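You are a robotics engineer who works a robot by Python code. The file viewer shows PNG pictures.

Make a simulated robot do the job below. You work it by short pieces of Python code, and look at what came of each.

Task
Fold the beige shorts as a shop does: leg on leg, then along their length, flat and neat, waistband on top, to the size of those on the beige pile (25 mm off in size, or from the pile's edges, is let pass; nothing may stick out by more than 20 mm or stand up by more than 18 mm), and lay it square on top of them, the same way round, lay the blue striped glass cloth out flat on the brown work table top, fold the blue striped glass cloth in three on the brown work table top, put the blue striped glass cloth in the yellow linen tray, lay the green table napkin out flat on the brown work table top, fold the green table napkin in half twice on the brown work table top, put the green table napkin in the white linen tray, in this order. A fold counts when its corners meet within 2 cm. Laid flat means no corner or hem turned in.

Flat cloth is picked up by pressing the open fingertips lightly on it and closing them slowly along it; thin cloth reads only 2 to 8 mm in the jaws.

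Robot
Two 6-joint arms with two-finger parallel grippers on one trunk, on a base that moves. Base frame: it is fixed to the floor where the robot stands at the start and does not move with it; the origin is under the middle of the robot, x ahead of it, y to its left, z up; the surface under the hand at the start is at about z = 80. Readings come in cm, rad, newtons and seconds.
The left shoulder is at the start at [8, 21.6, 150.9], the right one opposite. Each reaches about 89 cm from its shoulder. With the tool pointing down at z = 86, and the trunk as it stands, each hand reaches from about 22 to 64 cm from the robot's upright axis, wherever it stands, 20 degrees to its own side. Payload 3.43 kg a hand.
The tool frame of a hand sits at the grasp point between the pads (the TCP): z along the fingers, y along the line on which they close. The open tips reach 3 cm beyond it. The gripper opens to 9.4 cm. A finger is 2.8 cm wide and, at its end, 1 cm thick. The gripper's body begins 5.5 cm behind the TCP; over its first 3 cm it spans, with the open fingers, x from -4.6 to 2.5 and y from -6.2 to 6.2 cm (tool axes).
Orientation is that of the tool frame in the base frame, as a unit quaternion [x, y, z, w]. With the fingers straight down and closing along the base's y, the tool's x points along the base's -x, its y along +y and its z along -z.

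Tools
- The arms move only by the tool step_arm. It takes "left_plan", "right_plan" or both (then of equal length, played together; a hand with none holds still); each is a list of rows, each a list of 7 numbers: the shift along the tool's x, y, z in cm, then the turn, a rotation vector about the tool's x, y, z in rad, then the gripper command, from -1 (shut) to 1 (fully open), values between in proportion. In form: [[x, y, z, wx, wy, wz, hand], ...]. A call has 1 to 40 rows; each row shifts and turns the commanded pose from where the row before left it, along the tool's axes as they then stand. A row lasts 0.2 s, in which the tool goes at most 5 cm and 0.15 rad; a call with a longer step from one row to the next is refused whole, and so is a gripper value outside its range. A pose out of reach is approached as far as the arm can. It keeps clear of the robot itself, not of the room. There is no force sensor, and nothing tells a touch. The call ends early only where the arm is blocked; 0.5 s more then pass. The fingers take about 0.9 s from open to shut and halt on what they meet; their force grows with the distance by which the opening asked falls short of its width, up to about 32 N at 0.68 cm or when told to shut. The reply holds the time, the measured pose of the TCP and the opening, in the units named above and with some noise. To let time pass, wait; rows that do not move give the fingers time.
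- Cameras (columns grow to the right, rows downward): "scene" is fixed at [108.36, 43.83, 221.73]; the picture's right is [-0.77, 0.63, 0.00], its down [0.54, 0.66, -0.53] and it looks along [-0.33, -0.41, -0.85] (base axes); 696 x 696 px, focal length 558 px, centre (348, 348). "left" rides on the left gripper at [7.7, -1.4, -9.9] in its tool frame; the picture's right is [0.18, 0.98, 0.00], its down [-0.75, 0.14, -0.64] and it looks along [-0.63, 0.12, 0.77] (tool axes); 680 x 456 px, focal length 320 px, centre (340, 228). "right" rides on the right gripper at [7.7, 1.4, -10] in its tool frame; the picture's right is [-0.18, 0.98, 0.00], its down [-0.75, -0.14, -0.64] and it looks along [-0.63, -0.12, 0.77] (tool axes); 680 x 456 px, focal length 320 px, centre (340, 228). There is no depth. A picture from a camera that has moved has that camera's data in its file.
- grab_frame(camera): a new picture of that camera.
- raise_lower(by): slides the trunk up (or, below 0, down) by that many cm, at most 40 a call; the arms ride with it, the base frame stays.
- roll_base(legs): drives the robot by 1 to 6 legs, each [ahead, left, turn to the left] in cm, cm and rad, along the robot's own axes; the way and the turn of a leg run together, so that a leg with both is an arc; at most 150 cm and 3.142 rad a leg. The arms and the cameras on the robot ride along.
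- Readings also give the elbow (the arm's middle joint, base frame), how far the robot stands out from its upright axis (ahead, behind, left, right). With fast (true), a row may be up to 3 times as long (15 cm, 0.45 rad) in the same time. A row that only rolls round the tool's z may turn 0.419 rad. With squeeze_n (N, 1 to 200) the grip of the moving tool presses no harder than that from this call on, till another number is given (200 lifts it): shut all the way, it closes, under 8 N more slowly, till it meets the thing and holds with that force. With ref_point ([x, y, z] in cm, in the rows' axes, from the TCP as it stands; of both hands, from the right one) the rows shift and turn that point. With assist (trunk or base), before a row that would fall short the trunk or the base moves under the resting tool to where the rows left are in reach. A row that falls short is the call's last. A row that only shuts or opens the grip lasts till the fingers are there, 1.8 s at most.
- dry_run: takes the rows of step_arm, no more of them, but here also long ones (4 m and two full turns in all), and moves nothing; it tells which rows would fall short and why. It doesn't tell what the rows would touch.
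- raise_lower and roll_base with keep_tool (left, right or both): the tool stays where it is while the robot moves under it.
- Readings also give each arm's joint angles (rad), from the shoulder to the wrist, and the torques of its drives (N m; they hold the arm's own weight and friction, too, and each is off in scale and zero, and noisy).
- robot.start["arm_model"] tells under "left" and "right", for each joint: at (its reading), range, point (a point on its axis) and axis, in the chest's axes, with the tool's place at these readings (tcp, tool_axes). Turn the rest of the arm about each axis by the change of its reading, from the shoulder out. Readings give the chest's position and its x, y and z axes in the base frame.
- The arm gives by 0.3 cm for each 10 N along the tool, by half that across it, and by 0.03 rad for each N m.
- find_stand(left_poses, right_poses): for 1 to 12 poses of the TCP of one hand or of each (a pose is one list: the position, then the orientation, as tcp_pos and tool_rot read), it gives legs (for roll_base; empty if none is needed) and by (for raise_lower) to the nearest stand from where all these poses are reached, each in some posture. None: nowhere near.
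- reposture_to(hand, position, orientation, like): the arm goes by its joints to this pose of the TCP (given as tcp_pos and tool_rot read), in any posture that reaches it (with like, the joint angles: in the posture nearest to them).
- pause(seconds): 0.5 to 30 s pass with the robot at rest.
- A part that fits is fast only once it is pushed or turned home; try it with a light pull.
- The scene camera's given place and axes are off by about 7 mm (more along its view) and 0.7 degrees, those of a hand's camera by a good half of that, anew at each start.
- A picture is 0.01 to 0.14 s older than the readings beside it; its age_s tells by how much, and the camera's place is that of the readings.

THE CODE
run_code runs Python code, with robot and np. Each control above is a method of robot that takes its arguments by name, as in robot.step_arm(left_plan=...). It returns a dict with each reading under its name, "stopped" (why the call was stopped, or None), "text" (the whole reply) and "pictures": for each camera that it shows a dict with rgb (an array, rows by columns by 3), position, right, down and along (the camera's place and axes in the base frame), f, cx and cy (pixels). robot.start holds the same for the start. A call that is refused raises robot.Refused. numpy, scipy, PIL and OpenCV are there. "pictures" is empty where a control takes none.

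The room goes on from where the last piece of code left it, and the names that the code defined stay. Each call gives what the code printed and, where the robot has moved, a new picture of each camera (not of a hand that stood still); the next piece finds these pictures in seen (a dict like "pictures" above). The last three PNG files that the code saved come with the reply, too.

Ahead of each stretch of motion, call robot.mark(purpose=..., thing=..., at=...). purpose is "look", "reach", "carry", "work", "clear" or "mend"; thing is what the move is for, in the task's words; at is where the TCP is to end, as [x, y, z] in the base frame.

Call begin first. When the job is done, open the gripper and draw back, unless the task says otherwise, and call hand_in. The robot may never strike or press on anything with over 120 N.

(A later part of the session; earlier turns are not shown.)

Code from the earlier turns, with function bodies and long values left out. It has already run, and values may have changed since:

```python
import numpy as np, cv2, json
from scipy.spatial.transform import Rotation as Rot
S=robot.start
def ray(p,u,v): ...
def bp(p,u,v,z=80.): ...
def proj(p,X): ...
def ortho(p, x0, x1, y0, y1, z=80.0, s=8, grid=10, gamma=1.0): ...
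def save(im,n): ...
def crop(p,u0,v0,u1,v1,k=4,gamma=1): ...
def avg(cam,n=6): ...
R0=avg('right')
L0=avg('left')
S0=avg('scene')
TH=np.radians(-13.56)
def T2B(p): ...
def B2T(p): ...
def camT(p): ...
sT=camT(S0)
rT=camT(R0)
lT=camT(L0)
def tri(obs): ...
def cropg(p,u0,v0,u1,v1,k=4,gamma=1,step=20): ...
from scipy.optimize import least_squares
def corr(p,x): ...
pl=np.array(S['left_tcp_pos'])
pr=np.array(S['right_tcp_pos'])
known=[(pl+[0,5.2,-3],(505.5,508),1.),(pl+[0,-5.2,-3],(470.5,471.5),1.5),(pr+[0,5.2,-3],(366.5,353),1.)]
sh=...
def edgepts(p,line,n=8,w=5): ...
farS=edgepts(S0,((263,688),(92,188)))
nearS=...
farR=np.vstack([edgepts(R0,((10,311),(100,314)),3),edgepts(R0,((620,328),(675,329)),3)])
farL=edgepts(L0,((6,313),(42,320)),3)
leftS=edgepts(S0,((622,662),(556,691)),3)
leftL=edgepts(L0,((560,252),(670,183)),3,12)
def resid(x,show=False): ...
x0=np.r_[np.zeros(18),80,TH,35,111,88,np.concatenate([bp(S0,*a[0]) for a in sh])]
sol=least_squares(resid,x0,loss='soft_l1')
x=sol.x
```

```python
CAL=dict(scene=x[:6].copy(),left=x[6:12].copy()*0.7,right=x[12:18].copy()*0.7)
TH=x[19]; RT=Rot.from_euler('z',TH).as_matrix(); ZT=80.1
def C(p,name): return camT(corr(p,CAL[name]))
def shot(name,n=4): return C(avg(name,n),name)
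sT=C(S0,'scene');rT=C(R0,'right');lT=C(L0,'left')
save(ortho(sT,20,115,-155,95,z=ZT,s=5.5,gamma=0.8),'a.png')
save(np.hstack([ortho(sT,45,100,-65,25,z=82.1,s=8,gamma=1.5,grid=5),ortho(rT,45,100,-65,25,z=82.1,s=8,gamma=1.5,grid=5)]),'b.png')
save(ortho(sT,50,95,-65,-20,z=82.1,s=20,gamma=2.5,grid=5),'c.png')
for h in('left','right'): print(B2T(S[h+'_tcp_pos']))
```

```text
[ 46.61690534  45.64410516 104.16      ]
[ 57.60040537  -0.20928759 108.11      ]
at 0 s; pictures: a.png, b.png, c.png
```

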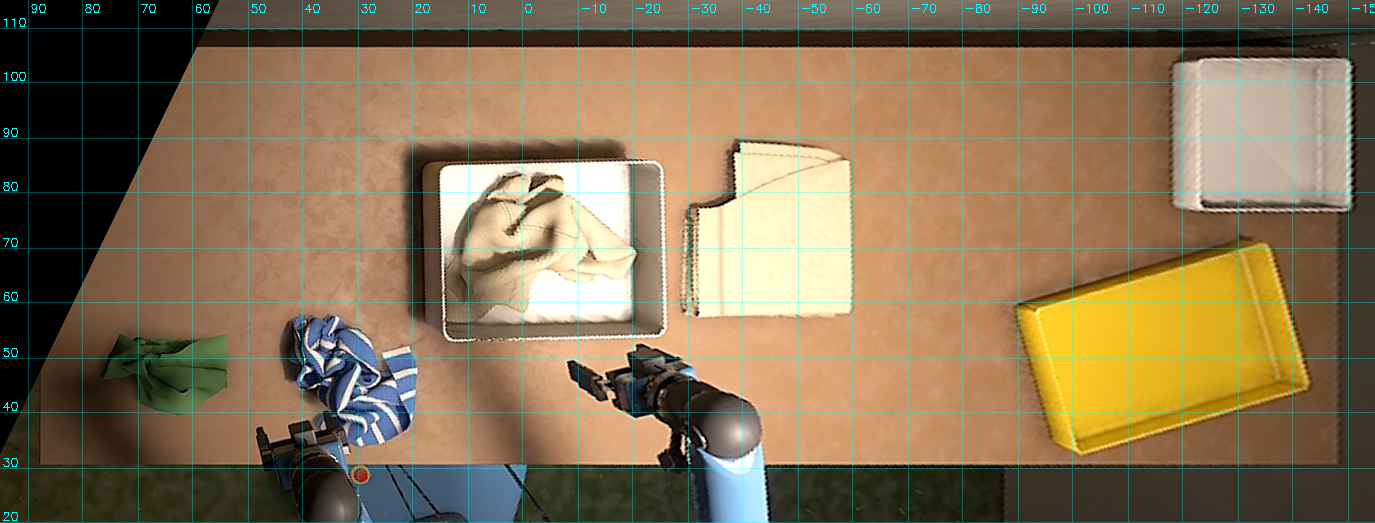

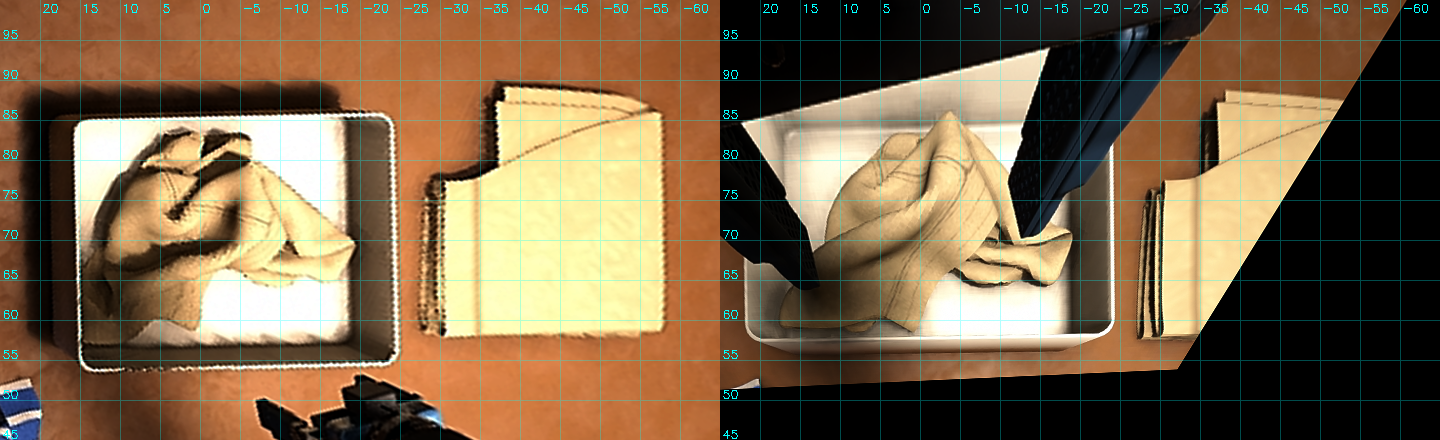

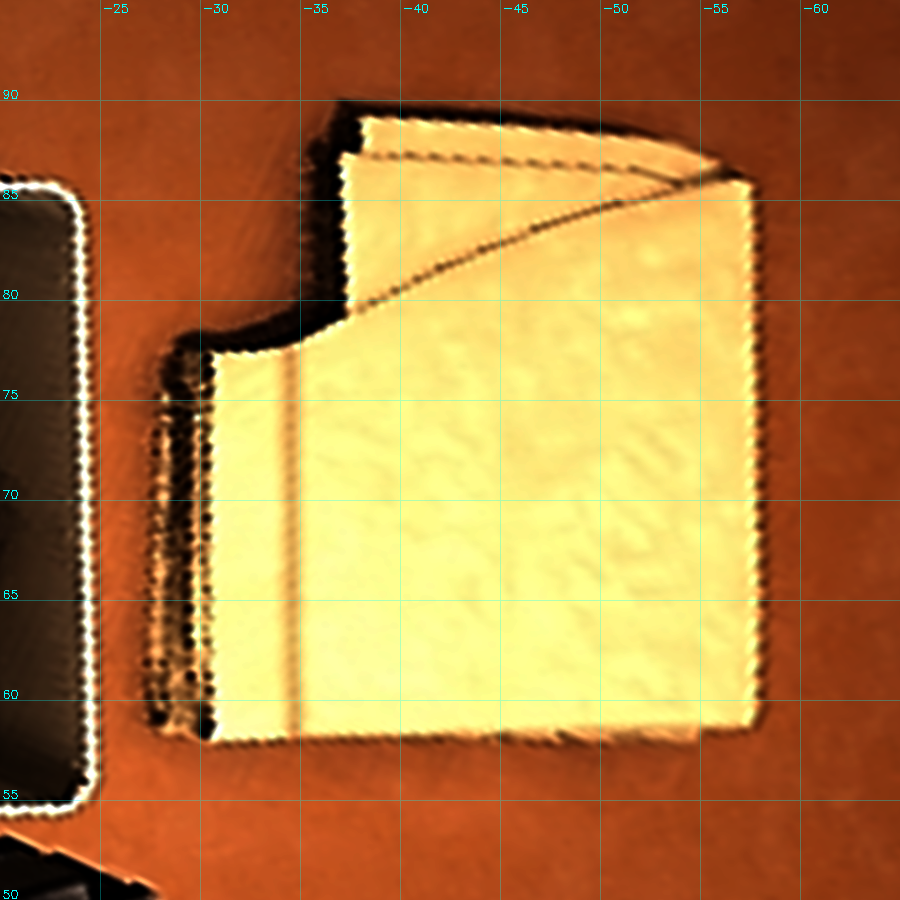

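```python
AM=S['arm_model']; IDX=[0,1,3,4,5,6]
ST=dict(S)   # latest readings
def upd(r):
    for k,v in r.items():
        if k not in('pictures',): ST[k]=v
    return r
def fk(h,q,full=False):
    m=AM[h];R=np.eye(3);t=np.zeros(3);pts=[];axs=[]
    for j,i in enumerate(IDX):
        a=np.array(m['axis'][i]);a=a/np.linalg.norm(a);p=np.array(m['point'][i])
        pts.append(R@p+t);axs.append(R@a)
        Rj=Rot.from_rotvec(a*(q[j]-m['at'][i])).as_matrix()
        t=R@(p-Rj@p)+t;R=R@Rj
    P=R@np.array(m['tcp'])+t;Rt=R@np.array(m['tool_axes']).T
    return (P,Rt,np.array(pts),np.array(axs)) if full else (P,Rt)
LIM={h:np.array(AM[h]['range'])[IDX] for h in AM}
def chest(stand=None):
    # chest pose in table frame; stand=(X,Y,heading_rel_table,z)
    if stand is None: return B2T(ST['chest position']),RT.T@np.array(ST['chest axes']).T
    return np.array([stand[0],stand[1],stand[3]]),Rot.from_euler('z',stand[2]).as_matrix()
def ik(h,P,R,q0,stand=None,it=40):
    c,Rc=chest(stand);P=Rc.T@(P-c);R=Rc.T@R;q=np.array(q0,float)
    for k in range(it):
        p,r,pts,axs=fk(h,q,True)
        e=np.r_[(P-p)/30,Rot.from_matrix(R@r.T).as_rotvec()]
        if np.linalg.norm(e)<1e-3: break
        J=np.vstack([np.cross(axs,p-pts).T/30,axs.T])
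        dq=np.linalg.solve(J.T@J+1e-4*np.eye(6),J.T@e);dq*=min(1,.4/np.abs(dq).max())
        q=q+dq;q[2]=max(q[2],.02)
    marg=np.minimum(q-LIM[h][:,0],LIM[h][:,1]-q)
    return q,np.linalg.norm(e),marg.min(),Rc@pts[2]+c
def qnow(h): return np.array(ST[h+'_joint angles'])[IDX]
R_DOWN=np.diag([-1.,1,-1])
def ori(yaw=0,tilt=0,az=0):
    # degrees; yaw about vertical, then fingers tilted toward azimuth az (table frame)
    a=np.radians(az);ax=np.array([np.sin(a),-np.cos(a),0])
    return Rot.from_rotvec(ax*np.radians(tilt)).as_matrix()@Rot.from_euler('z',yaw,degrees=True).as_matrix()@R_DOWN
def meas(h):
    R=RT.T@Rot.from_quat(ST[h+'_tool_rot']).as_matrix();return B2T(ST[h+'_tcp_pos']),R
def tip(h):
    p,R=meas(h);return p+3*R[:,2]
CMD={};GAP={'left':9.4,'right':9.4}
def sync(hs=('left','right')):
    for h in hs: CMD[h]=meas(h)
sync()
def g2c(g): return float(np.clip(g/9.4*2-1,-1,1))
from scipy.interpolate import PchipInterpolator,CubicSpline
from scipy.spatial.transform import Slerp
def path(h,wps,start=None):
    """wps: list of (n_rows, tip_xyz or None, R or None, gap or None); smooth through the waypoints"""
    p,R=start[:2] if start else CMD[h];g=start[2] if start else GAP[h]
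    ts=[0];ps=[p+3*R[:,2]];Rs=[R];gs=[g]
    for n,P,Rr,gg in wps:
        ts.append(ts[-1]+n);ps.append(ps[-1] if P is None else np.array(P,float));Rs.append(Rs[-1] if Rr is None else Rr);gs.append(gs[-1] if gg is None else gg)
    ts=np.array(ts,float);tt=np.arange(1,ts[-1]+1)
    T=np.r_[-1,ts,ts[-1]+1];PP=np.vstack([ps[0],ps,ps[-1]])
    pos=PchipInterpolator(T,PP)(tt)
    ang=np.r_[0,np.cumsum([Rot.from_matrix(a.T@b).magnitude()+1e-6 for a,b in zip(Rs[:-1],Rs[1:])])]
    aa=np.clip(.5*PchipInterpolator(T,np.r_[0,ang,ang[-1]])(tt)+.5*np.interp(tt,ts,ang),0,ang[-1])
    rr=Slerp(ang,Rot.from_matrix(np.array(Rs)))(aa).as_matrix()
    gg=np.interp(tt,ts,gs)
    return [(P-3*Rr[:,2],Rr,G) for P,Rr,G in zip(pos,rr,gg)]
def rows(h,tr,start=None):
    p,R=start[:2] if start else CMD[h];out=[];gl=start[2] if start else GAP[h];gend=tr[-1][2]
    for i,(P,Rr,G) in enumerate(tr):
        # keep grip changes at 0.35 cm or more
        j=i
        while j+1<len(tr) and abs(tr[j+1][2]-tr[j][2])>1e-9 and (tr[j+1][2]-tr[j][2])*(G-gl)>=0: j+=1
        gt=tr[j][2]
        if abs(G-gl)>=.35 or j==i: gl=gt if abs(gt-G)<.35 else G
        out.append([*map(float,R.T@(P-p)),*map(float,Rot.from_matrix(R.T@Rr).as_rotvec()),g2c(gl)]);p,R=P,Rr
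    return out
def check(trs,stand=None,q0=None,start=None,verbose=True):
    ok=True;qs={}
    for h,tr in trs.items():
        q=qnow(h) if q0 is None else q0[h];info=[]
        for P,R,G in tr:
            q2,e,m,el=ik(h,P,R,q,stand);info.append((e,m,el[2],np.abs(q2-q).max(),abs(q2[4]),q2[2]));q=q2
        info=np.array(info);rw=np.array(rows(h,tr,start[h] if start else None));qs[h]=q
        st=np.linalg.norm(rw[:,:3],axis=1).max();tu=np.linalg.norm(rw[:,3:6],axis=1).max()
        good=info[:,0].max()<5e-3 and info[:,1].min()>.01
        ok&=good
        if verbose: print(h,'n',len(tr),'OK' if good else 'BAD','err %.3f marg %.2f@%d elbowz %.0f dq %.2f |q6|min %.2f q4min %.2f step %.1f turn %.3f'%(info[:,0].max(),info[:,1].min(),info[:,1].argmin(),info[:,2].min(),info[1:,3].max() if len(tr)>1 else 0,info[:,4].min(),info[:,5].min(),st,tu),q.round(2))
    check.q=qs
    return ok
def run(trs,force=False,**kw):
    if not check(trs) and not force: raise Exception('not reachable')
    n=len(next(iter(trs.values())));assert all(len(t)==n for t in trs.values())
    for i in range(0,n,40):
        r=upd(robot.step_arm(**{h+'_plan':rows(h,tr[i:i+40]) for h,tr in trs.items()},**kw))
        for h,tr in trs.items():
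            P,R,G=tr[i:i+40][-1];CMD[h]=(P,R);GAP[h]=G
        if r['stopped']:
            print('STOPPED',r['stopped'],r['text']);sync(trs.keys());rep();raise Exception('stopped')
    rep(trs.keys());return r
def rep(hs=('left','right')):
    for h in hs:
        p,R=meas(h);print(' ',h,'tip',tip(h).round(2),'d',(p-CMD[h][0]).round(2),'drot %.3f'%Rot.from_matrix(R.T@CMD[h][1]).magnitude(),'gap',ST[h+'_finger_gap'],'t',ST['t'])
def go(left=None,right=None,**kw):
    trs={h:path(h,w) for h,w in(('left',left),('right',right)) if w is not None};return run(trs,**kw)
def mark(purpose,thing,at): robot.mark(purpose=purpose,thing=thing,at=[float(v) for v in T2B(at)])
def stand():
    c,Rc=chest();return np.array([c[0],c[1],np.arctan2(Rc[1,0],Rc[0,0]),c[2]])
print(stand())
for h in AM: print(ik(h,*meas(h),qnow(h)))
# base outline
for z in(15,25,30): print(z,[bp(sT,*uv,z).round(0)[:2] for uv in[(432,351),(490,343),(492,435),(510,425),(500,395),(474,415),(478,422)]])
save(cropg(S0,400,60,696,460,3,.6,20),'a.png')
save(cropg(L0,480,0,680,456,3,.45,20),'b.png')
```

```text
[3.72580344e-02 6.00985763e-02 2.30439490e-01 1.50860000e+02]
(array([ 2.49470084e-01,  4.10007796e-01,  1.45104235e+00,  1.28361296e-04,
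       -1.86115801e+00, -2.47533644e-01]), np.float64(3.7731305272571946e-06), np.float64(0.14597199369771885), array([ 18.68679582,  31.10770052, 119.11787782]))
(array([-1.68334909e-01,  4.19088917e-01,  1.56386294e+00, -1.70563771e-04,
       -1.98313246e+00,  1.68334878e-01]), np.float64(5.5785154594656855e-06), np.float64(0.023997544156912243), array([ 29.4194614 , -12.08076479, 119.28256527]))
15 [array([  1., -32.]), array([-25., -25.]), array([-1., 12.]), array([-10.,  12.]), array([-14.,  -1.]), array([1., 2.]), array([1., 5.])]
25 [array([  5., -27.]), array([-19., -20.]), array([ 4., 15.]), array([-5., 14.]), array([-9.,  2.]), array([5., 5.]), array([6., 8.])]
30 [array([  7., -25.]), array([-16., -18.]), array([ 6., 16.]), array([-2., 16.]), array([-6.,  4.]), array([8., 7.]), array([ 8., 10.])]
at 0 s; pictures: a.png, b.png
```

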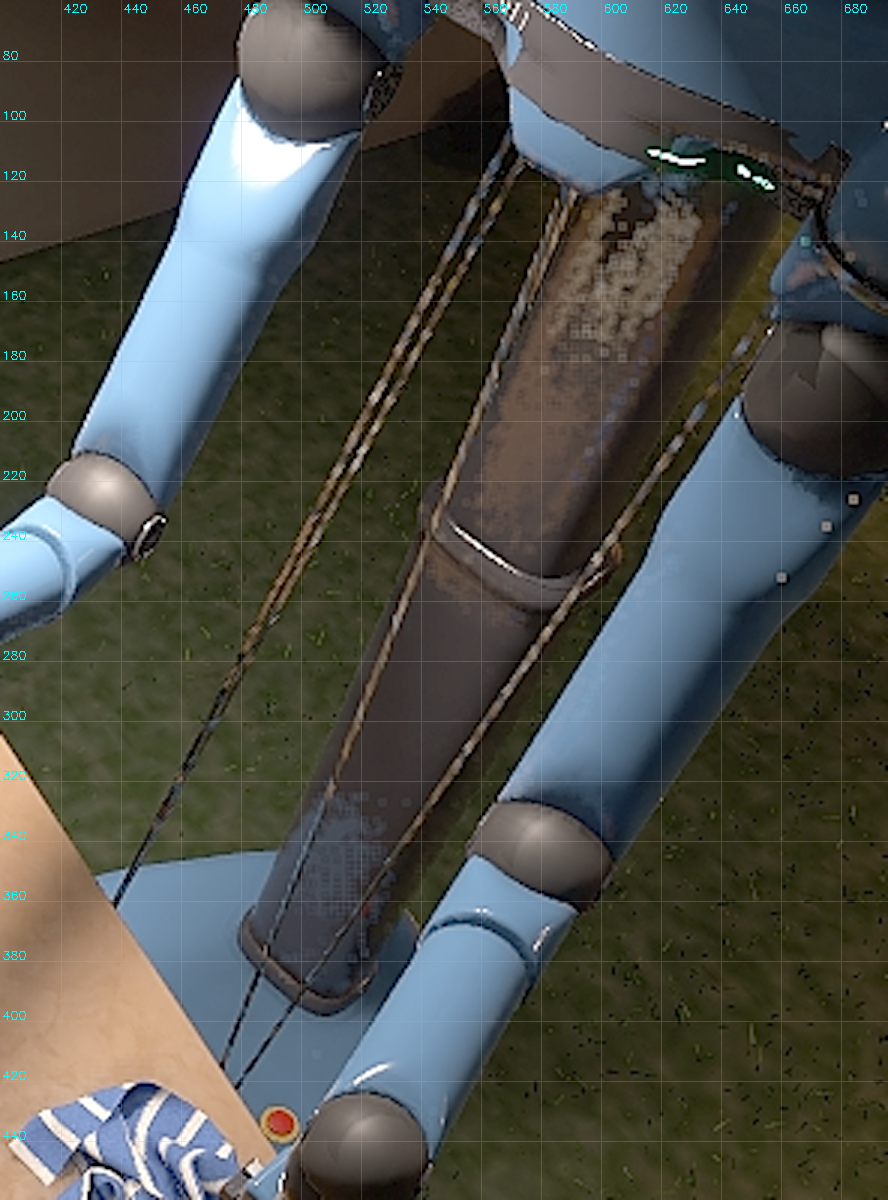

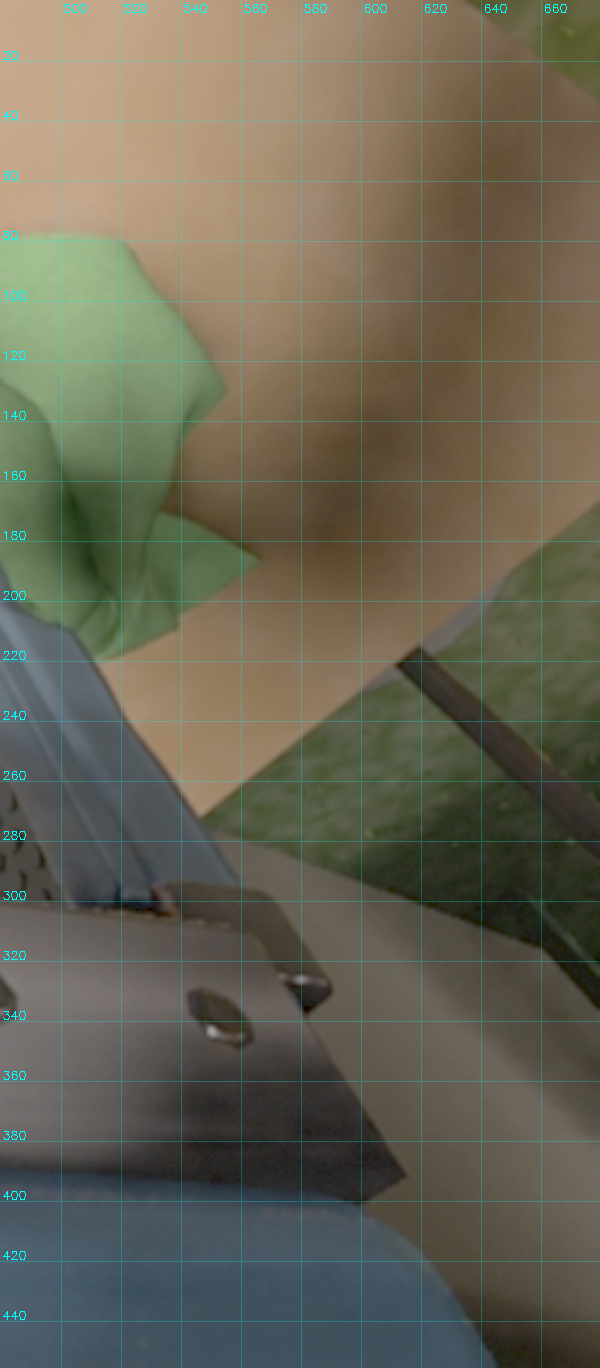

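```python
def leg(frm,to):
    d=np.array(to[:2])-frm[:2];c,s=np.cos(frm[2]),np.sin(frm[2]);d=np.array([c*d[0]+s*d[1],-s*d[0]+c*d[1]]);th=to[2]-frm[2]
    if abs(th)>1e-4:
        V=np.array([[np.sin(th),-(1-np.cos(th))],[1-np.cos(th),np.sin(th)]])/th;d=np.linalg.solve(V,d)
    return [float(d[0]),float(d[1]),float(th)]
def drive(*tos,**kw):
    f=stand()[:3];legs=[]
    for to in tos:
        to=np.array([to[0],to[1],np.radians(to[2]) if len(to)>2 else 0.]);legs.append(leg(f,to));f=to
    t0=ST['t'];r=upd(robot.roll_base(legs=legs,**kw));sync();s=stand()
    print('drive',np.round(legs,2).tolist(),'stopped',r['stopped'],'stand',s[:2].round(1),'%.1f deg'%np.degrees(s[2]),'z %.1f'%s[3],'dt %.1f'%(ST['t']-t0));return r
def trunk(z,**kw):
    r=upd(robot.raise_lower(by=float(z-stand()[3]),**kw));sync();print('trunk',stand()[3].round(1),r['stopped']);return r
mark('reach','blue striped glass cloth and green table napkin (to clear the work area)',[52,55,83])
r=drive((5,33,0));print(r['text']);rep()
```

```text
drive [[8.74, 32.22, -0.23]] stopped None stand [ 4.8 32.3] 0.2 deg z 150.8 dt 2.4
t: 2.4
left_tcp_pos: [74.19, 50.91, 104.17]
left_tool_rot: [0.113, 0.994, 0.001, 0.001]
left_finger_gap: 9.4
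left_joint angles: [0.25, 0.41, 0.0, 1.45, 0.0, -1.861, -0.25]
left_joint torques: [0.58, 13.94, 0.32, 7.62, -0.18, -0.03, 0.07]
left_elbow: [42.76, 50.41, 119.23]
right_tcp_pos: [63.94, 4.81, 108.14]
right_tool_rot: [0.113, 0.994, 0.0, 0.0]
right_finger_gap: 9.41
right_joint angles: [-0.169, 0.422, 0.0, 1.56, 0.0, -1.983, 0.169]
right_joint torques: [-0.44, 15.91, -0.07, 7.12, 0.13, 0.03, 0.09]
right_elbow: [33.52, 6.73, 119.38]
trunk travel left (down, up): [-84.0, 0.0]
robot x, y, heading: [12.03, 30.92, -0.226]
stands out: [60.6, 38.6, 39.8, 36.3]
chest position: [12.06, 30.32, 150.85]
chest axes: [[0.9744, -0.225, 0.001], [0.225, 0.9744, 0.0023], [-0.0015, -0.002, 1.0]]
  left tip [ 60.61  66.52 101.17] d [0. 0. 0.] drot 0.000 gap 9.4 t 2.4
  right tip [ 61.15  19.29 105.14] d [0. 0. 0.] drot 0.000 gap 9.41 t 2.4
at 2 s; pictures: scene, right, left
```

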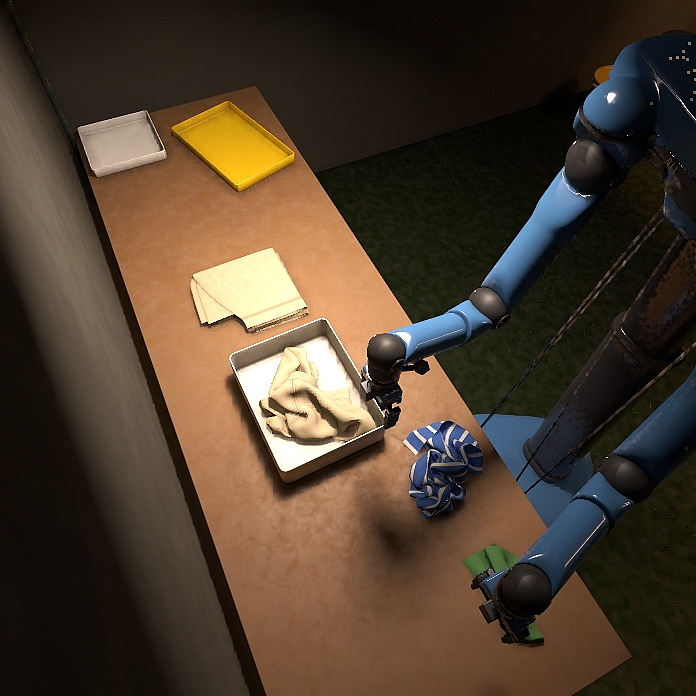

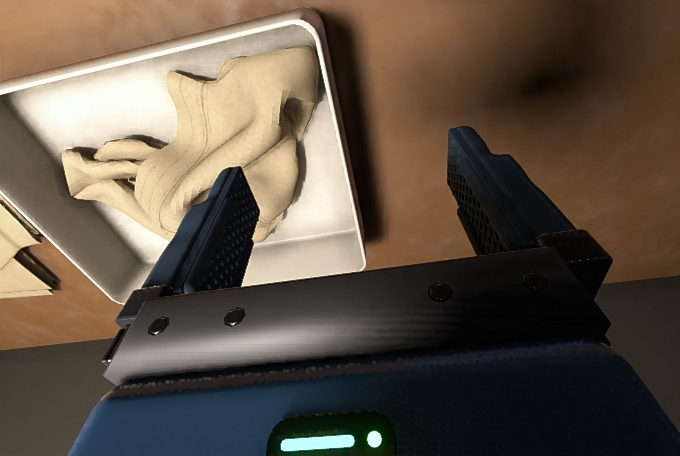

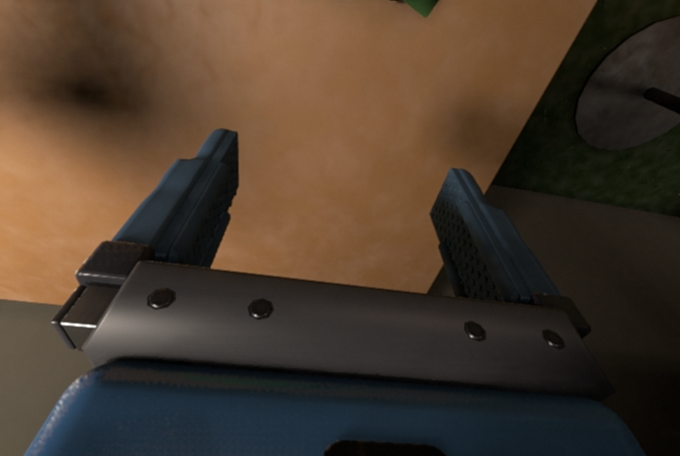

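```python
r1=shot('right');s1=shot('scene');l1=shot('left')
save(cropg(r1,0,0,400,320,3,1.3,20),'a.png')
save(cropg(rT,100,20,560,300,3,1.3,20),'b.png')
save(cropg(s1,220,310,420,490,6,1.3,10),'c.png')
for h in('left','right'):
    p,R=meas(h)
    for s in(-1,1): print(h,s,proj(s1,p+R@np.array([0,s*5.2,3])).round(1))
```

```text
left -1 [473.6 587.4]
left 1 [503.3 639.9]
right -1 [365.9 390.3]
right 1 [386.8 427.1]
at 2 s; pictures: a.png, b.png, c.png
```

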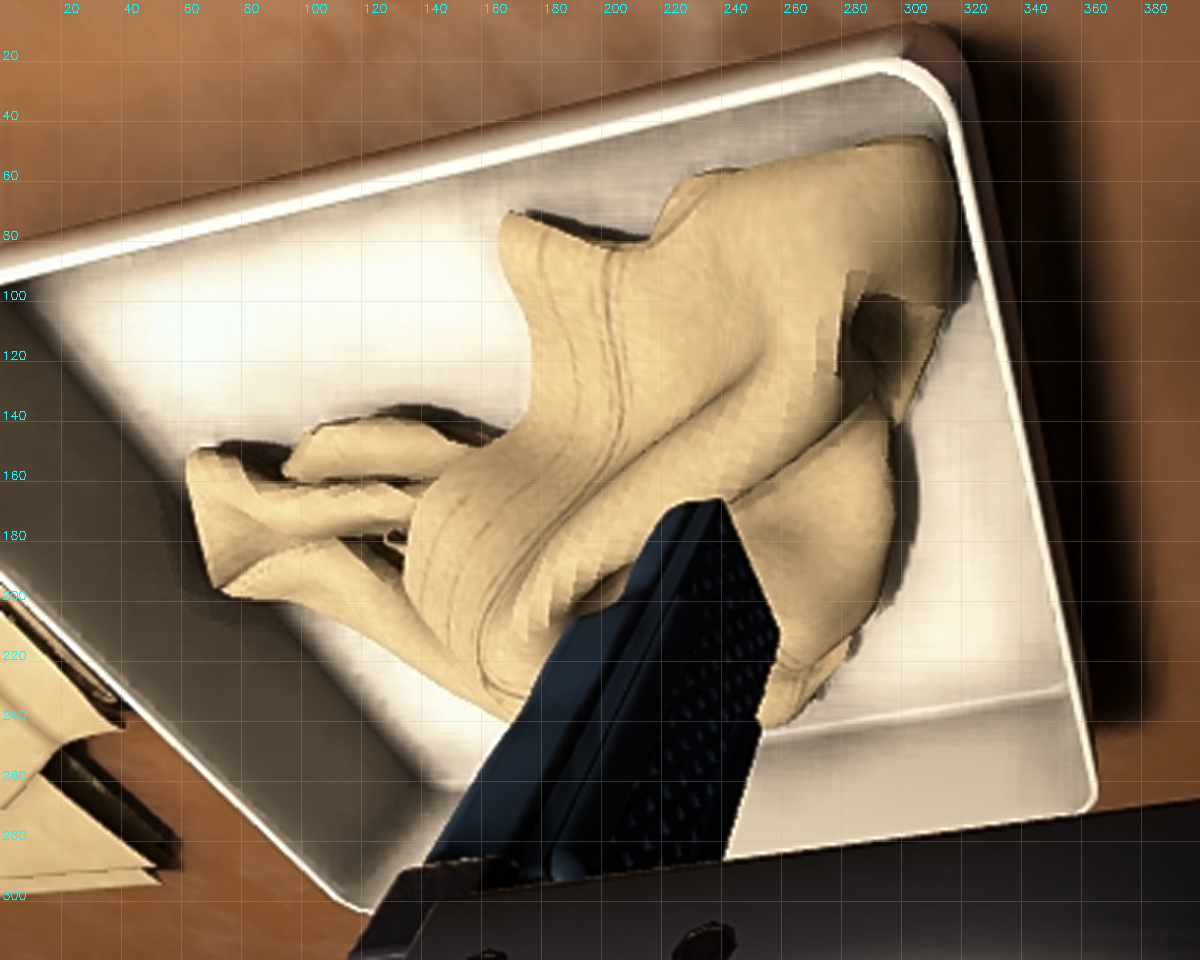

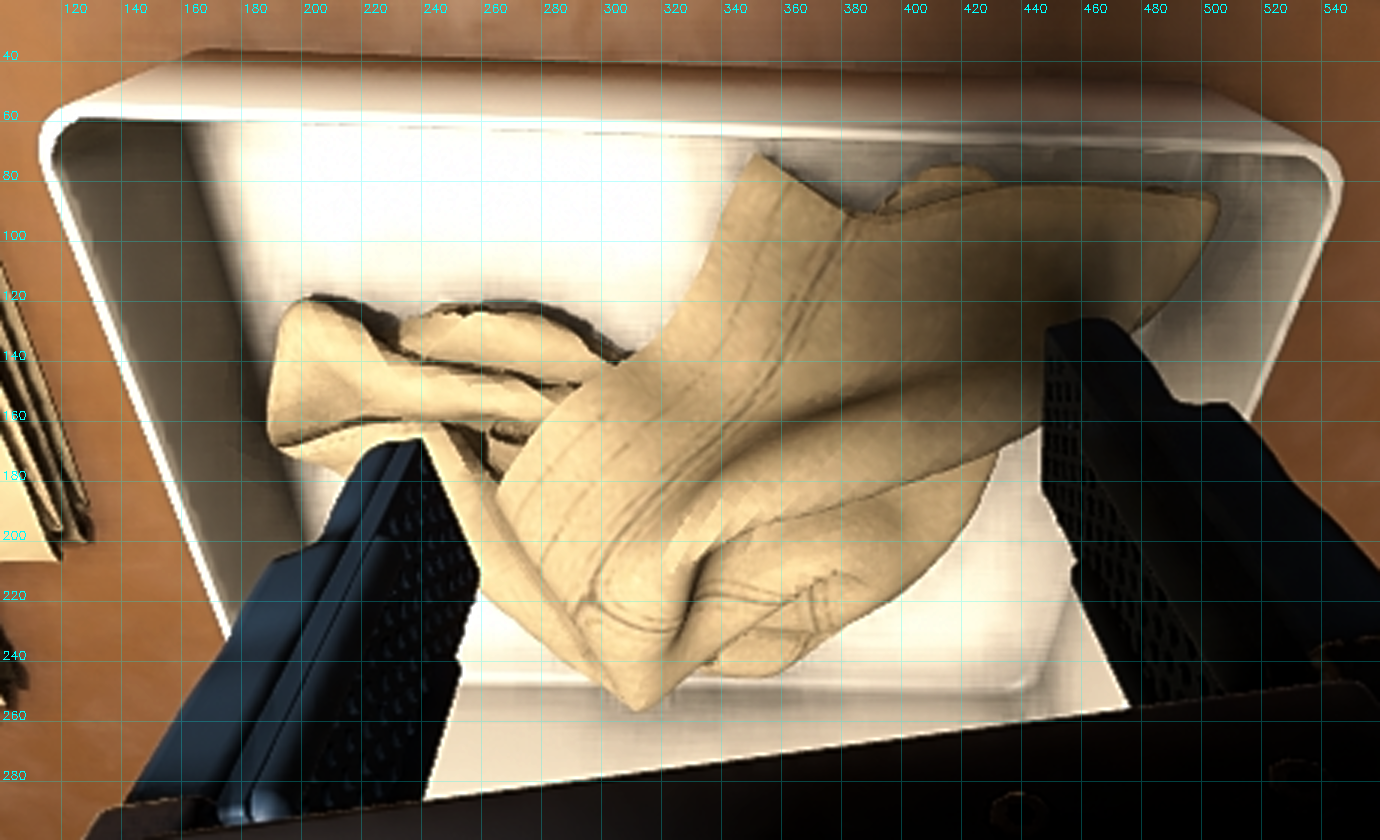

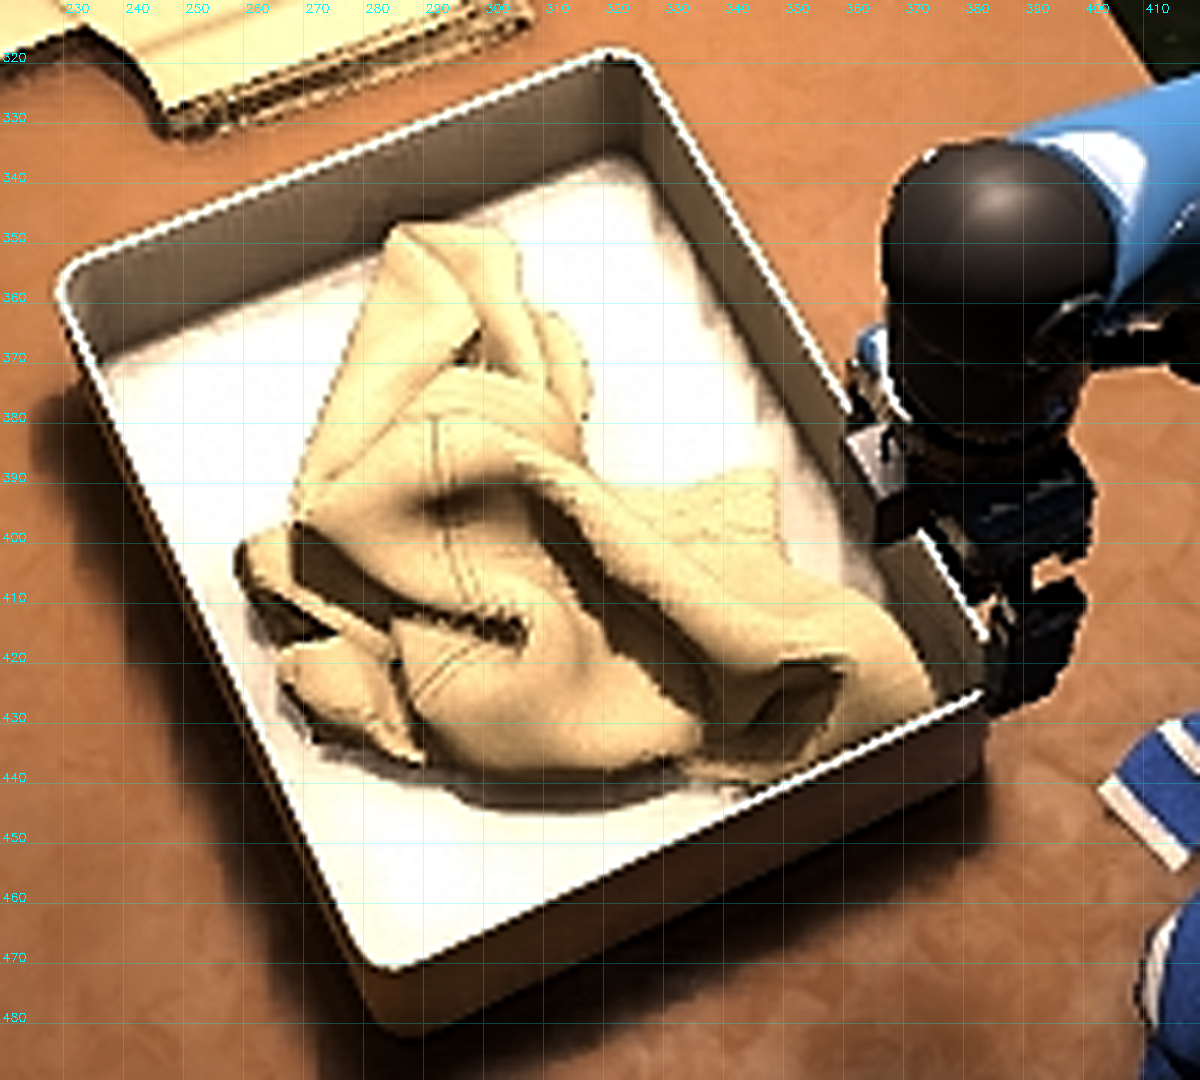

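```python
print('tub NL rim',tri([(rT,543,73),(r1,310,25),(s1,386,421)]))
print('tub FL rim',tri([(r1,364,268),(s1,283,471)]))
print('tub NR rim',tri([(rT,117,60),(s1,323,318)]))
print('tub FR rim',tri([(r1,117,302),(s1,229,356)]))
print('A',tri([(rT,352,71),(r1,169,70),(s1,348.5,387.5)]))
print('A2',tri([(rT,382,91),(r1,204,82),(s1,349,399)]))
print('fly top',tri([(rT,297,218),(r1,160,218),(s1,292,379)]))
print('tipR',tri([(rT,190,166),(r1,71,196),(s1,285,348)]))
print('tipR2',tri([(rT,200,120),(r1,63,151),(s1,303,348)]))
GL=np.array([51.5,56.0,ZT]);GR=np.array([50.0,22.8,ZT])
mark('reach','blue striped glass cloth and green table napkin (free corners)',GL+[0,0,3])
go(left=[(5,GL+[0,0,11],None,6),(3,GL+[0,0,5],None,5)],right=[(5,GR+[0,0,14],ori(0,10,0),6),(3,GR+[0,0,6],ori(0,14,0),5)])
```

```text
tub NL rim (array([56.22, 17.1 , 88.95]), array([0.26, 0.4 , 0.33]))
tub FL rim (array([85.01, 17.88, 88.67]), array([0., 0.]))
tub NR rim (array([ 57.05, -19.68,  88.48]), array([0.32, 0.32]))
tub FR rim (array([ 85.84, -19.51,  88.49]), array([0.22, 0.22]))
A (array([58.58,  0.84, 81.8 ]), array([0.06, 0.26, 0.29]))
A2 (array([60.23,  4.27, 82.37]), array([0.08, 0.19, 0.15]))
fly top (array([72.85, -4.96, 88.51]), array([0.41, 0.53, 0.22]))
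tipR (array([ 69.96, -18.37,  83.42]), array([0.13, 0.16, 0.1 ]))
tipR2 (array([ 64.84, -16.85,  81.54]), array([0.34, 0.09, 0.34]))
left n 8 OK err 0.001 marg 0.15@0 elbowz 115 dq 0.10 |q6|min 1.47 q4min 1.37 step 4.8 turn 0.000 [ 0.05  0.11  1.37  0.   -1.47 -0.05]
right n 8 OK err 0.000 marg 0.05@0 elbowz 114 dq 0.13 |q6|min 1.28 q4min 1.55 step 4.5 turn 0.040 [-0.36 -0.04  1.55 -0.09 -1.28  0.38]
  left tip [51.6  56.1  85.18] d [0.13 0.1  0.08] drot 0.008 gap 5.02 t 4.5
  right tip [50.33 23.1  86.15] d [0.33 0.29 0.05] drot 0.003 gap 5.04 t 4.5
at 5 s; pictures: scene, right, left
```

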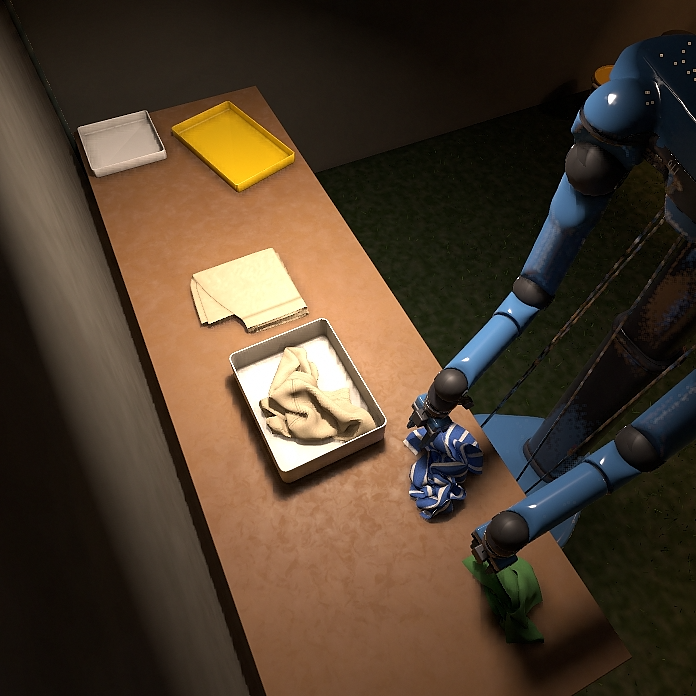

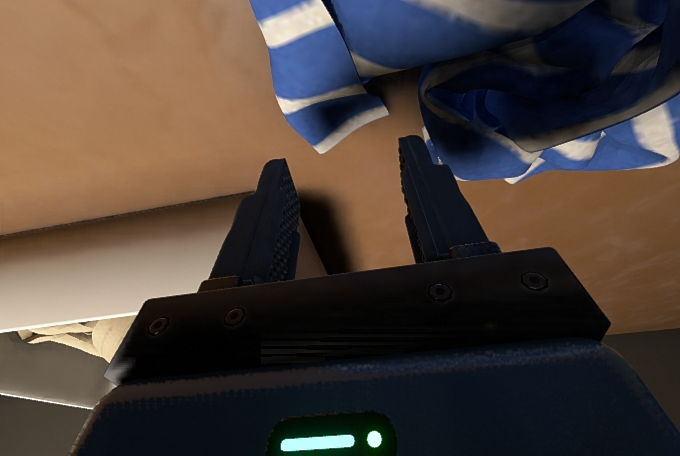

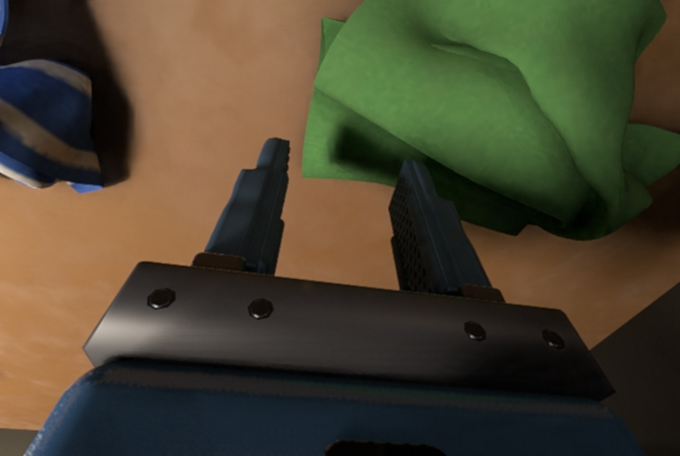

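```python
sync()
r2=shot('right');l2=shot('left')
print('blue c1',tri([(r2,320,154),(rT,560.5,14.5),(lT,52,18)]), bp(r2,320,154,ZT+.3))
print('blue c2',tri([(r2,389,113),(lT,117,23)]),bp(r2,389,113,ZT+.3))
print('green',tri([(l2,302,177),(lT,379,164),(sT,461.9,561.1)]),bp(l2,302,177,ZT+.2))
save(np.hstack([ortho(l2,40,62,46,72,z=ZT+.2,s=25,grid=2,gamma=.7),ortho(r2,38,60,14,36,z=ZT+.3,s=25,grid=2,gamma=.7)]),'a.png')
print(ST['left_joint torques'],ST['right_joint torques'])
```

```text
blue c1 (array([52.8 , 21.05, 80.78]), array([0.2 , 0.06, 0.17])) [53.00999039 21.17170964 80.4       ]
blue c2 (array([51.07, 25.84, 80.23]), array([0.08, 0.08])) [50.85598152 25.85524576 80.4       ]
green (array([54.19, 54.12, 80.42]), array([0.18, 0.18, 0.01])) [54.45966266 54.17504501 80.3       ]
[1.12, 10.19, 0.78, 6.9, -0.08, -0.06, -0.09] [-0.09, 7.92, -0.05, 7.65, -0.05, 0.13, 0.04]
at 5 s; pictures: a.png
```

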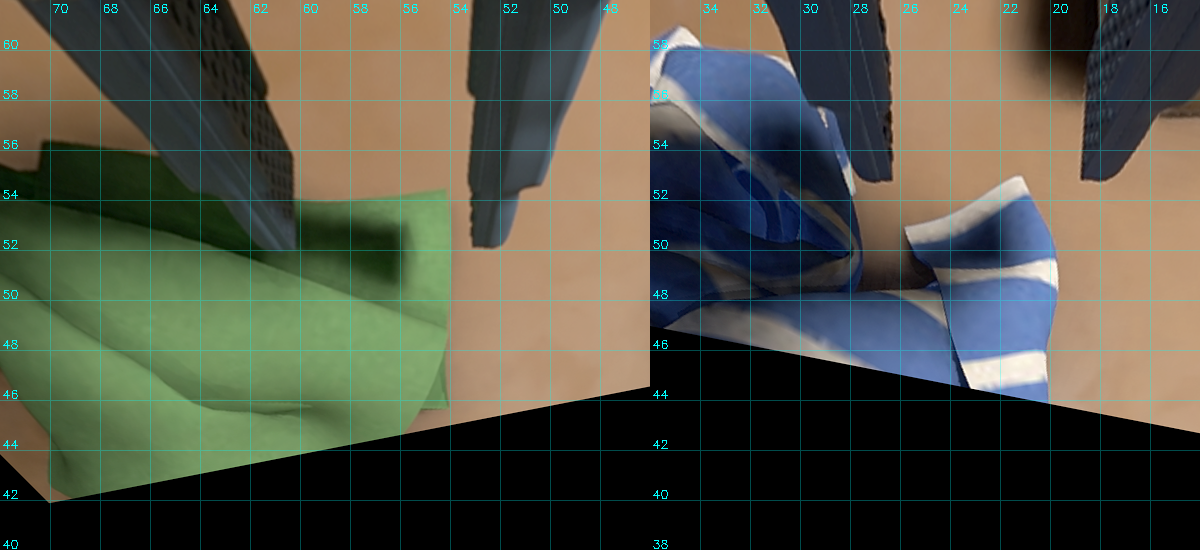

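```python
GL=np.array([52.8,56.0,80.1]);GR=np.array([50.6,23.2,80.25])
go(left=[(3,GL+[0,0,.8],None,None),(2,GL,None,None)],right=[(3,GR+[0,0,.8],None,None),(2,GR,None,None)])
print(ST['left_joint torques'],ST['right_joint torques'])
```

```text
left n 5 OK err 0.001 marg 0.56@0 elbowz 115 dq 0.11 |q6|min 1.29 q4min 1.09 step 2.0 turn 0.000 [ 0.04  0.2   1.09 -0.   -1.29 -0.04]
right n 5 OK err 0.001 marg 0.76@0 elbowz 115 dq 0.10 |q6|min 1.09 q4min 1.29 step 2.3 turn 0.000 [-0.36  0.02  1.29 -0.09 -1.09  0.4 ]
  left tip [52.82 55.85 80.24] d [ 0.01 -0.15  0.14] drot 0.004 gap 5.02 t 6.1
  right tip [50.4  23.16 80.46] d [-0.21 -0.02  0.21] drot 0.011 gap 4.07 t 6.1
[0.12, 8.83, 0.14, 6.48, 0.15, -0.14, 0.06] [-1.03, 5.39, 0.15, 4.57, 0.62, -0.08, 0.19]
at 6 s; pictures: scene, right, left
```

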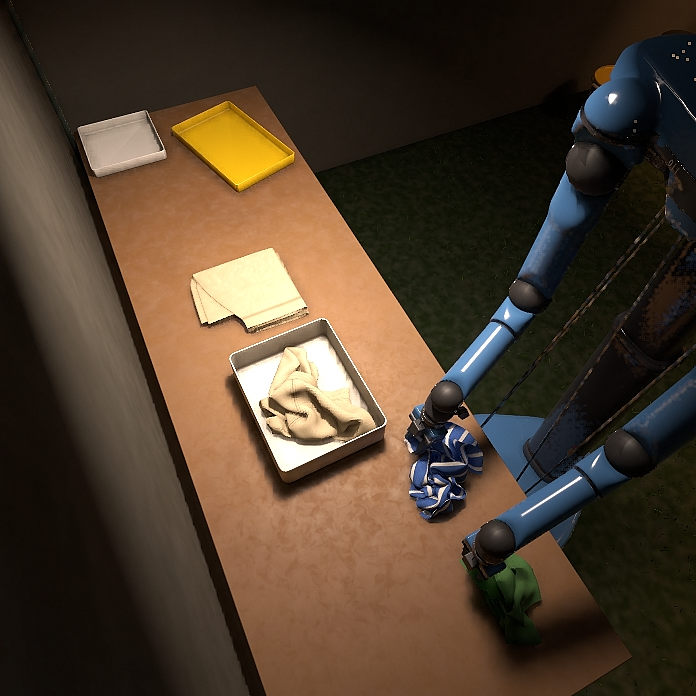

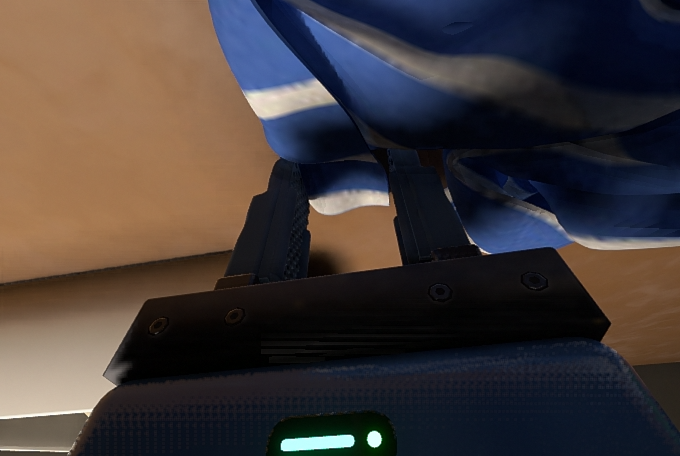

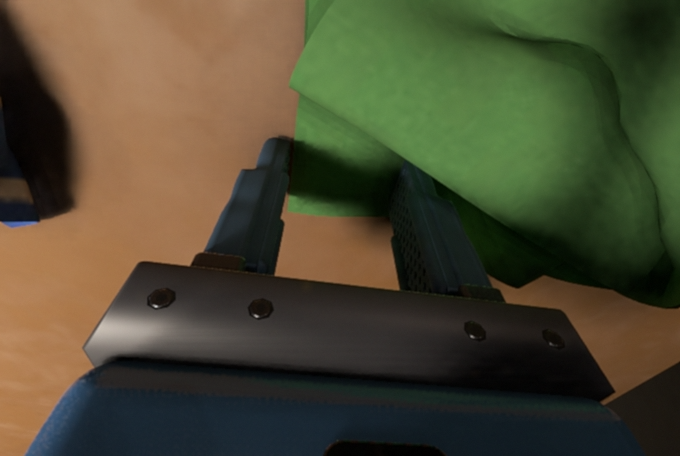

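```python
go(left=[(8,None,None,0),(2,None,None,0)],right=[(8,None,None,0),(2,None,None,0)])
print(ST['left_joint torques'],ST['right_joint torques'])
def hc(names=('left','right'),box=(200,60,480,280),k=2.5,g=.6,fn='h.png'):
    ims=[]
    for n in names:
        p=avg(n,3);ims.append(crop(p,*box,k,g))
    save(np.hstack(ims),fn)
hc()
```

```text
left n 10 OK err 0.000 marg 0.71@0 elbowz 116 dq 0.00 |q6|min 1.29 q4min 1.09 step 0.0 turn 0.000 [ 0.04  0.2   1.09 -0.   -1.29 -0.04]
right n 10 OK err 0.000 marg 0.92@0 elbowz 115 dq 0.00 |q6|min 1.09 q4min 1.30 step 0.0 turn 0.000 [-0.36  0.02  1.3  -0.09 -1.09  0.4 ]
  left tip [52.9  56.17 80.23] d [0.09 0.15 0.13] drot 0.007 gap 0.0 t 16.6
  right tip [50.41 23.23 80.48] d [-0.2   0.04  0.23] drot 0.009 gap 0.87 t 16.6
[0.41, 9.65, 0.56, 5.82, 0.14, -0.12, 0.03] [-0.96, 5.07, -0.2, 3.57, 0.39, -0.17, 0.16]
at 17 s; pictures: scene, right, left, h.png
```

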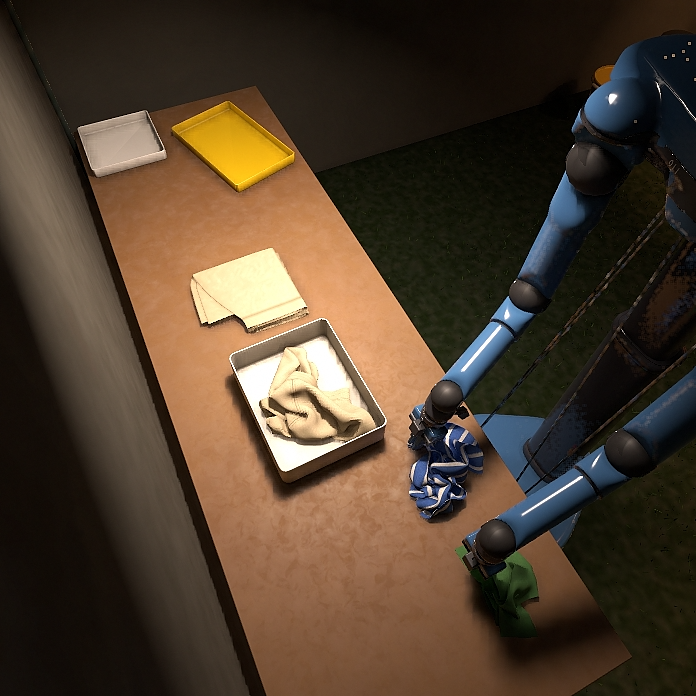

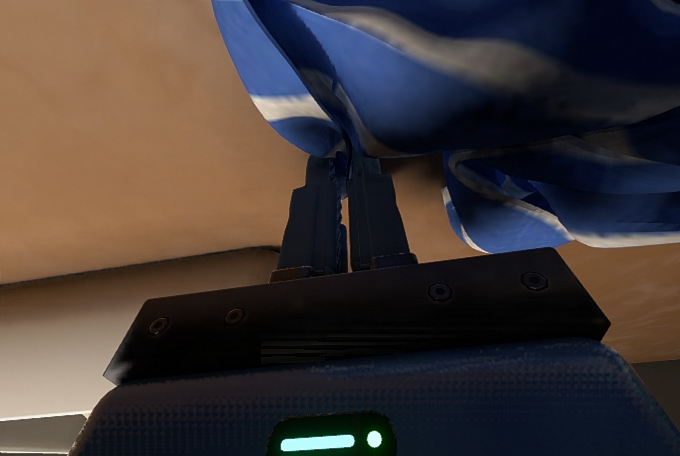

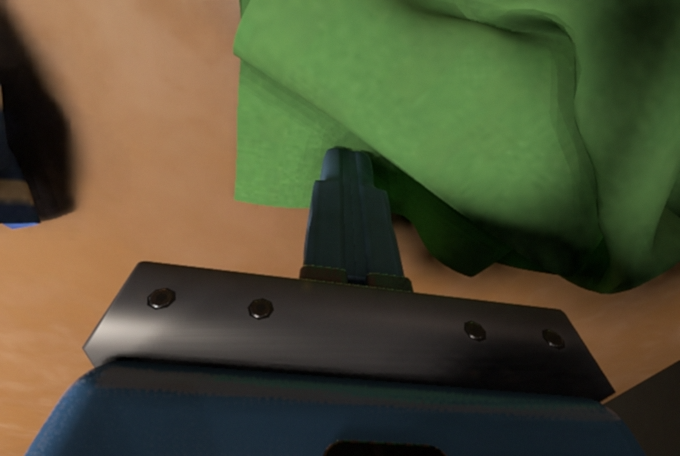

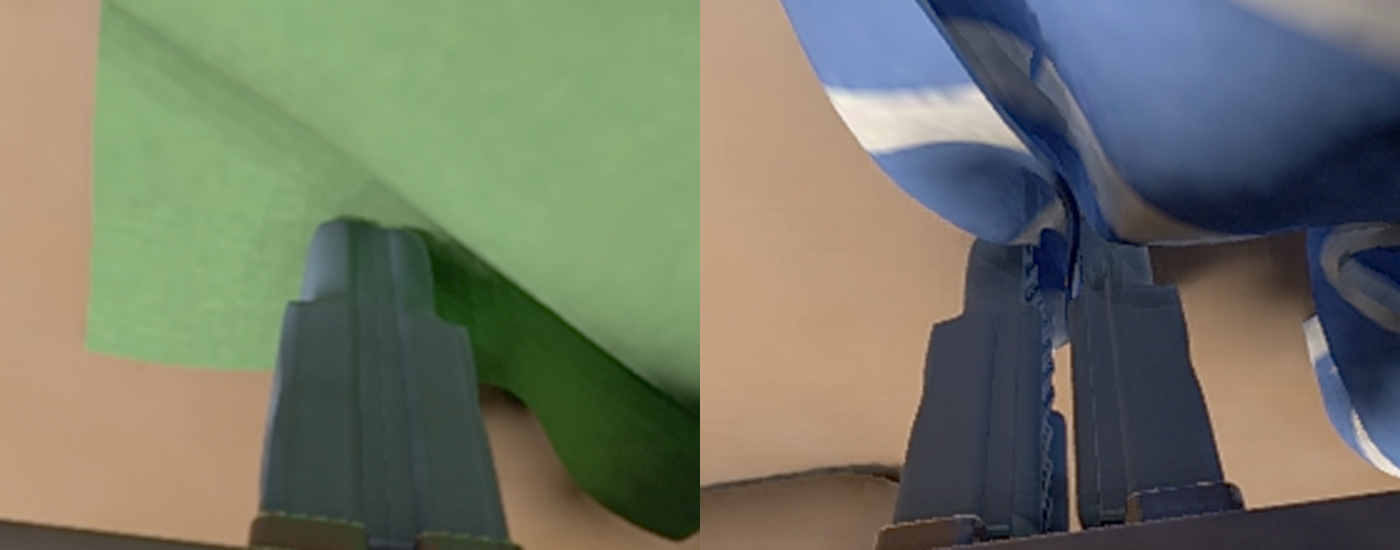

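```python
GL=np.array([53.0,54.7,80.1])
mark('mend','green table napkin',GL+[0,0,3])
go(left=[(2,[52.9,56.0,81.3],None,0),(3,GL+[0,0,1.3],None,3.8),(1,GL+[0,0,1.0],None,3.8),(2,GL,None,None)])
hc(('left',),fn='a.png')
def pinch(hs,n=8,dz=0.0,end=2):
    # slow closing; a hair of motion keeps the rows at their 0.2 s
    w={}
    for h in hs:
        p,R=CMD[h];t=p+3*R[:,2];g0=GAP[h]
        w[h]=[(t+[0,0,dz*(i+1)/n+0.012*((i+1)%2)]-3*R[:,2],R,g0*(1-(i+1)/n)) for i in range(n)]+[(t+[0,0,dz]-3*R[:,2],R,0.)]*end
    return run(w)
pinch(['left'],8)
hc(('left',),fn='b.png')
```

```text
left n 8 OK err 0.000 marg 0.67@4 elbowz 116 dq 0.03 |q6|min 1.29 q4min 1.09 step 0.6 turn 0.000 [ 0.01  0.2   1.09 -0.   -1.29 -0.01]
  left tip [53.02 54.55 80.33] d [ 0.01 -0.15  0.23] drot 0.007 gap 3.78 t 18.5
left n 10 OK err 0.000 marg 0.72@0 elbowz 116 dq 0.00 |q6|min 1.29 q4min 1.08 step 0.0 turn 0.000 [ 0.01  0.2   1.08 -0.   -1.29 -0.01]
  left tip [53.06 54.71 80.2 ] d [0.05 0.01 0.1 ] drot 0.004 gap 0.02 t 22.9
at 23 s; pictures: scene, left, a.png, b.png
```

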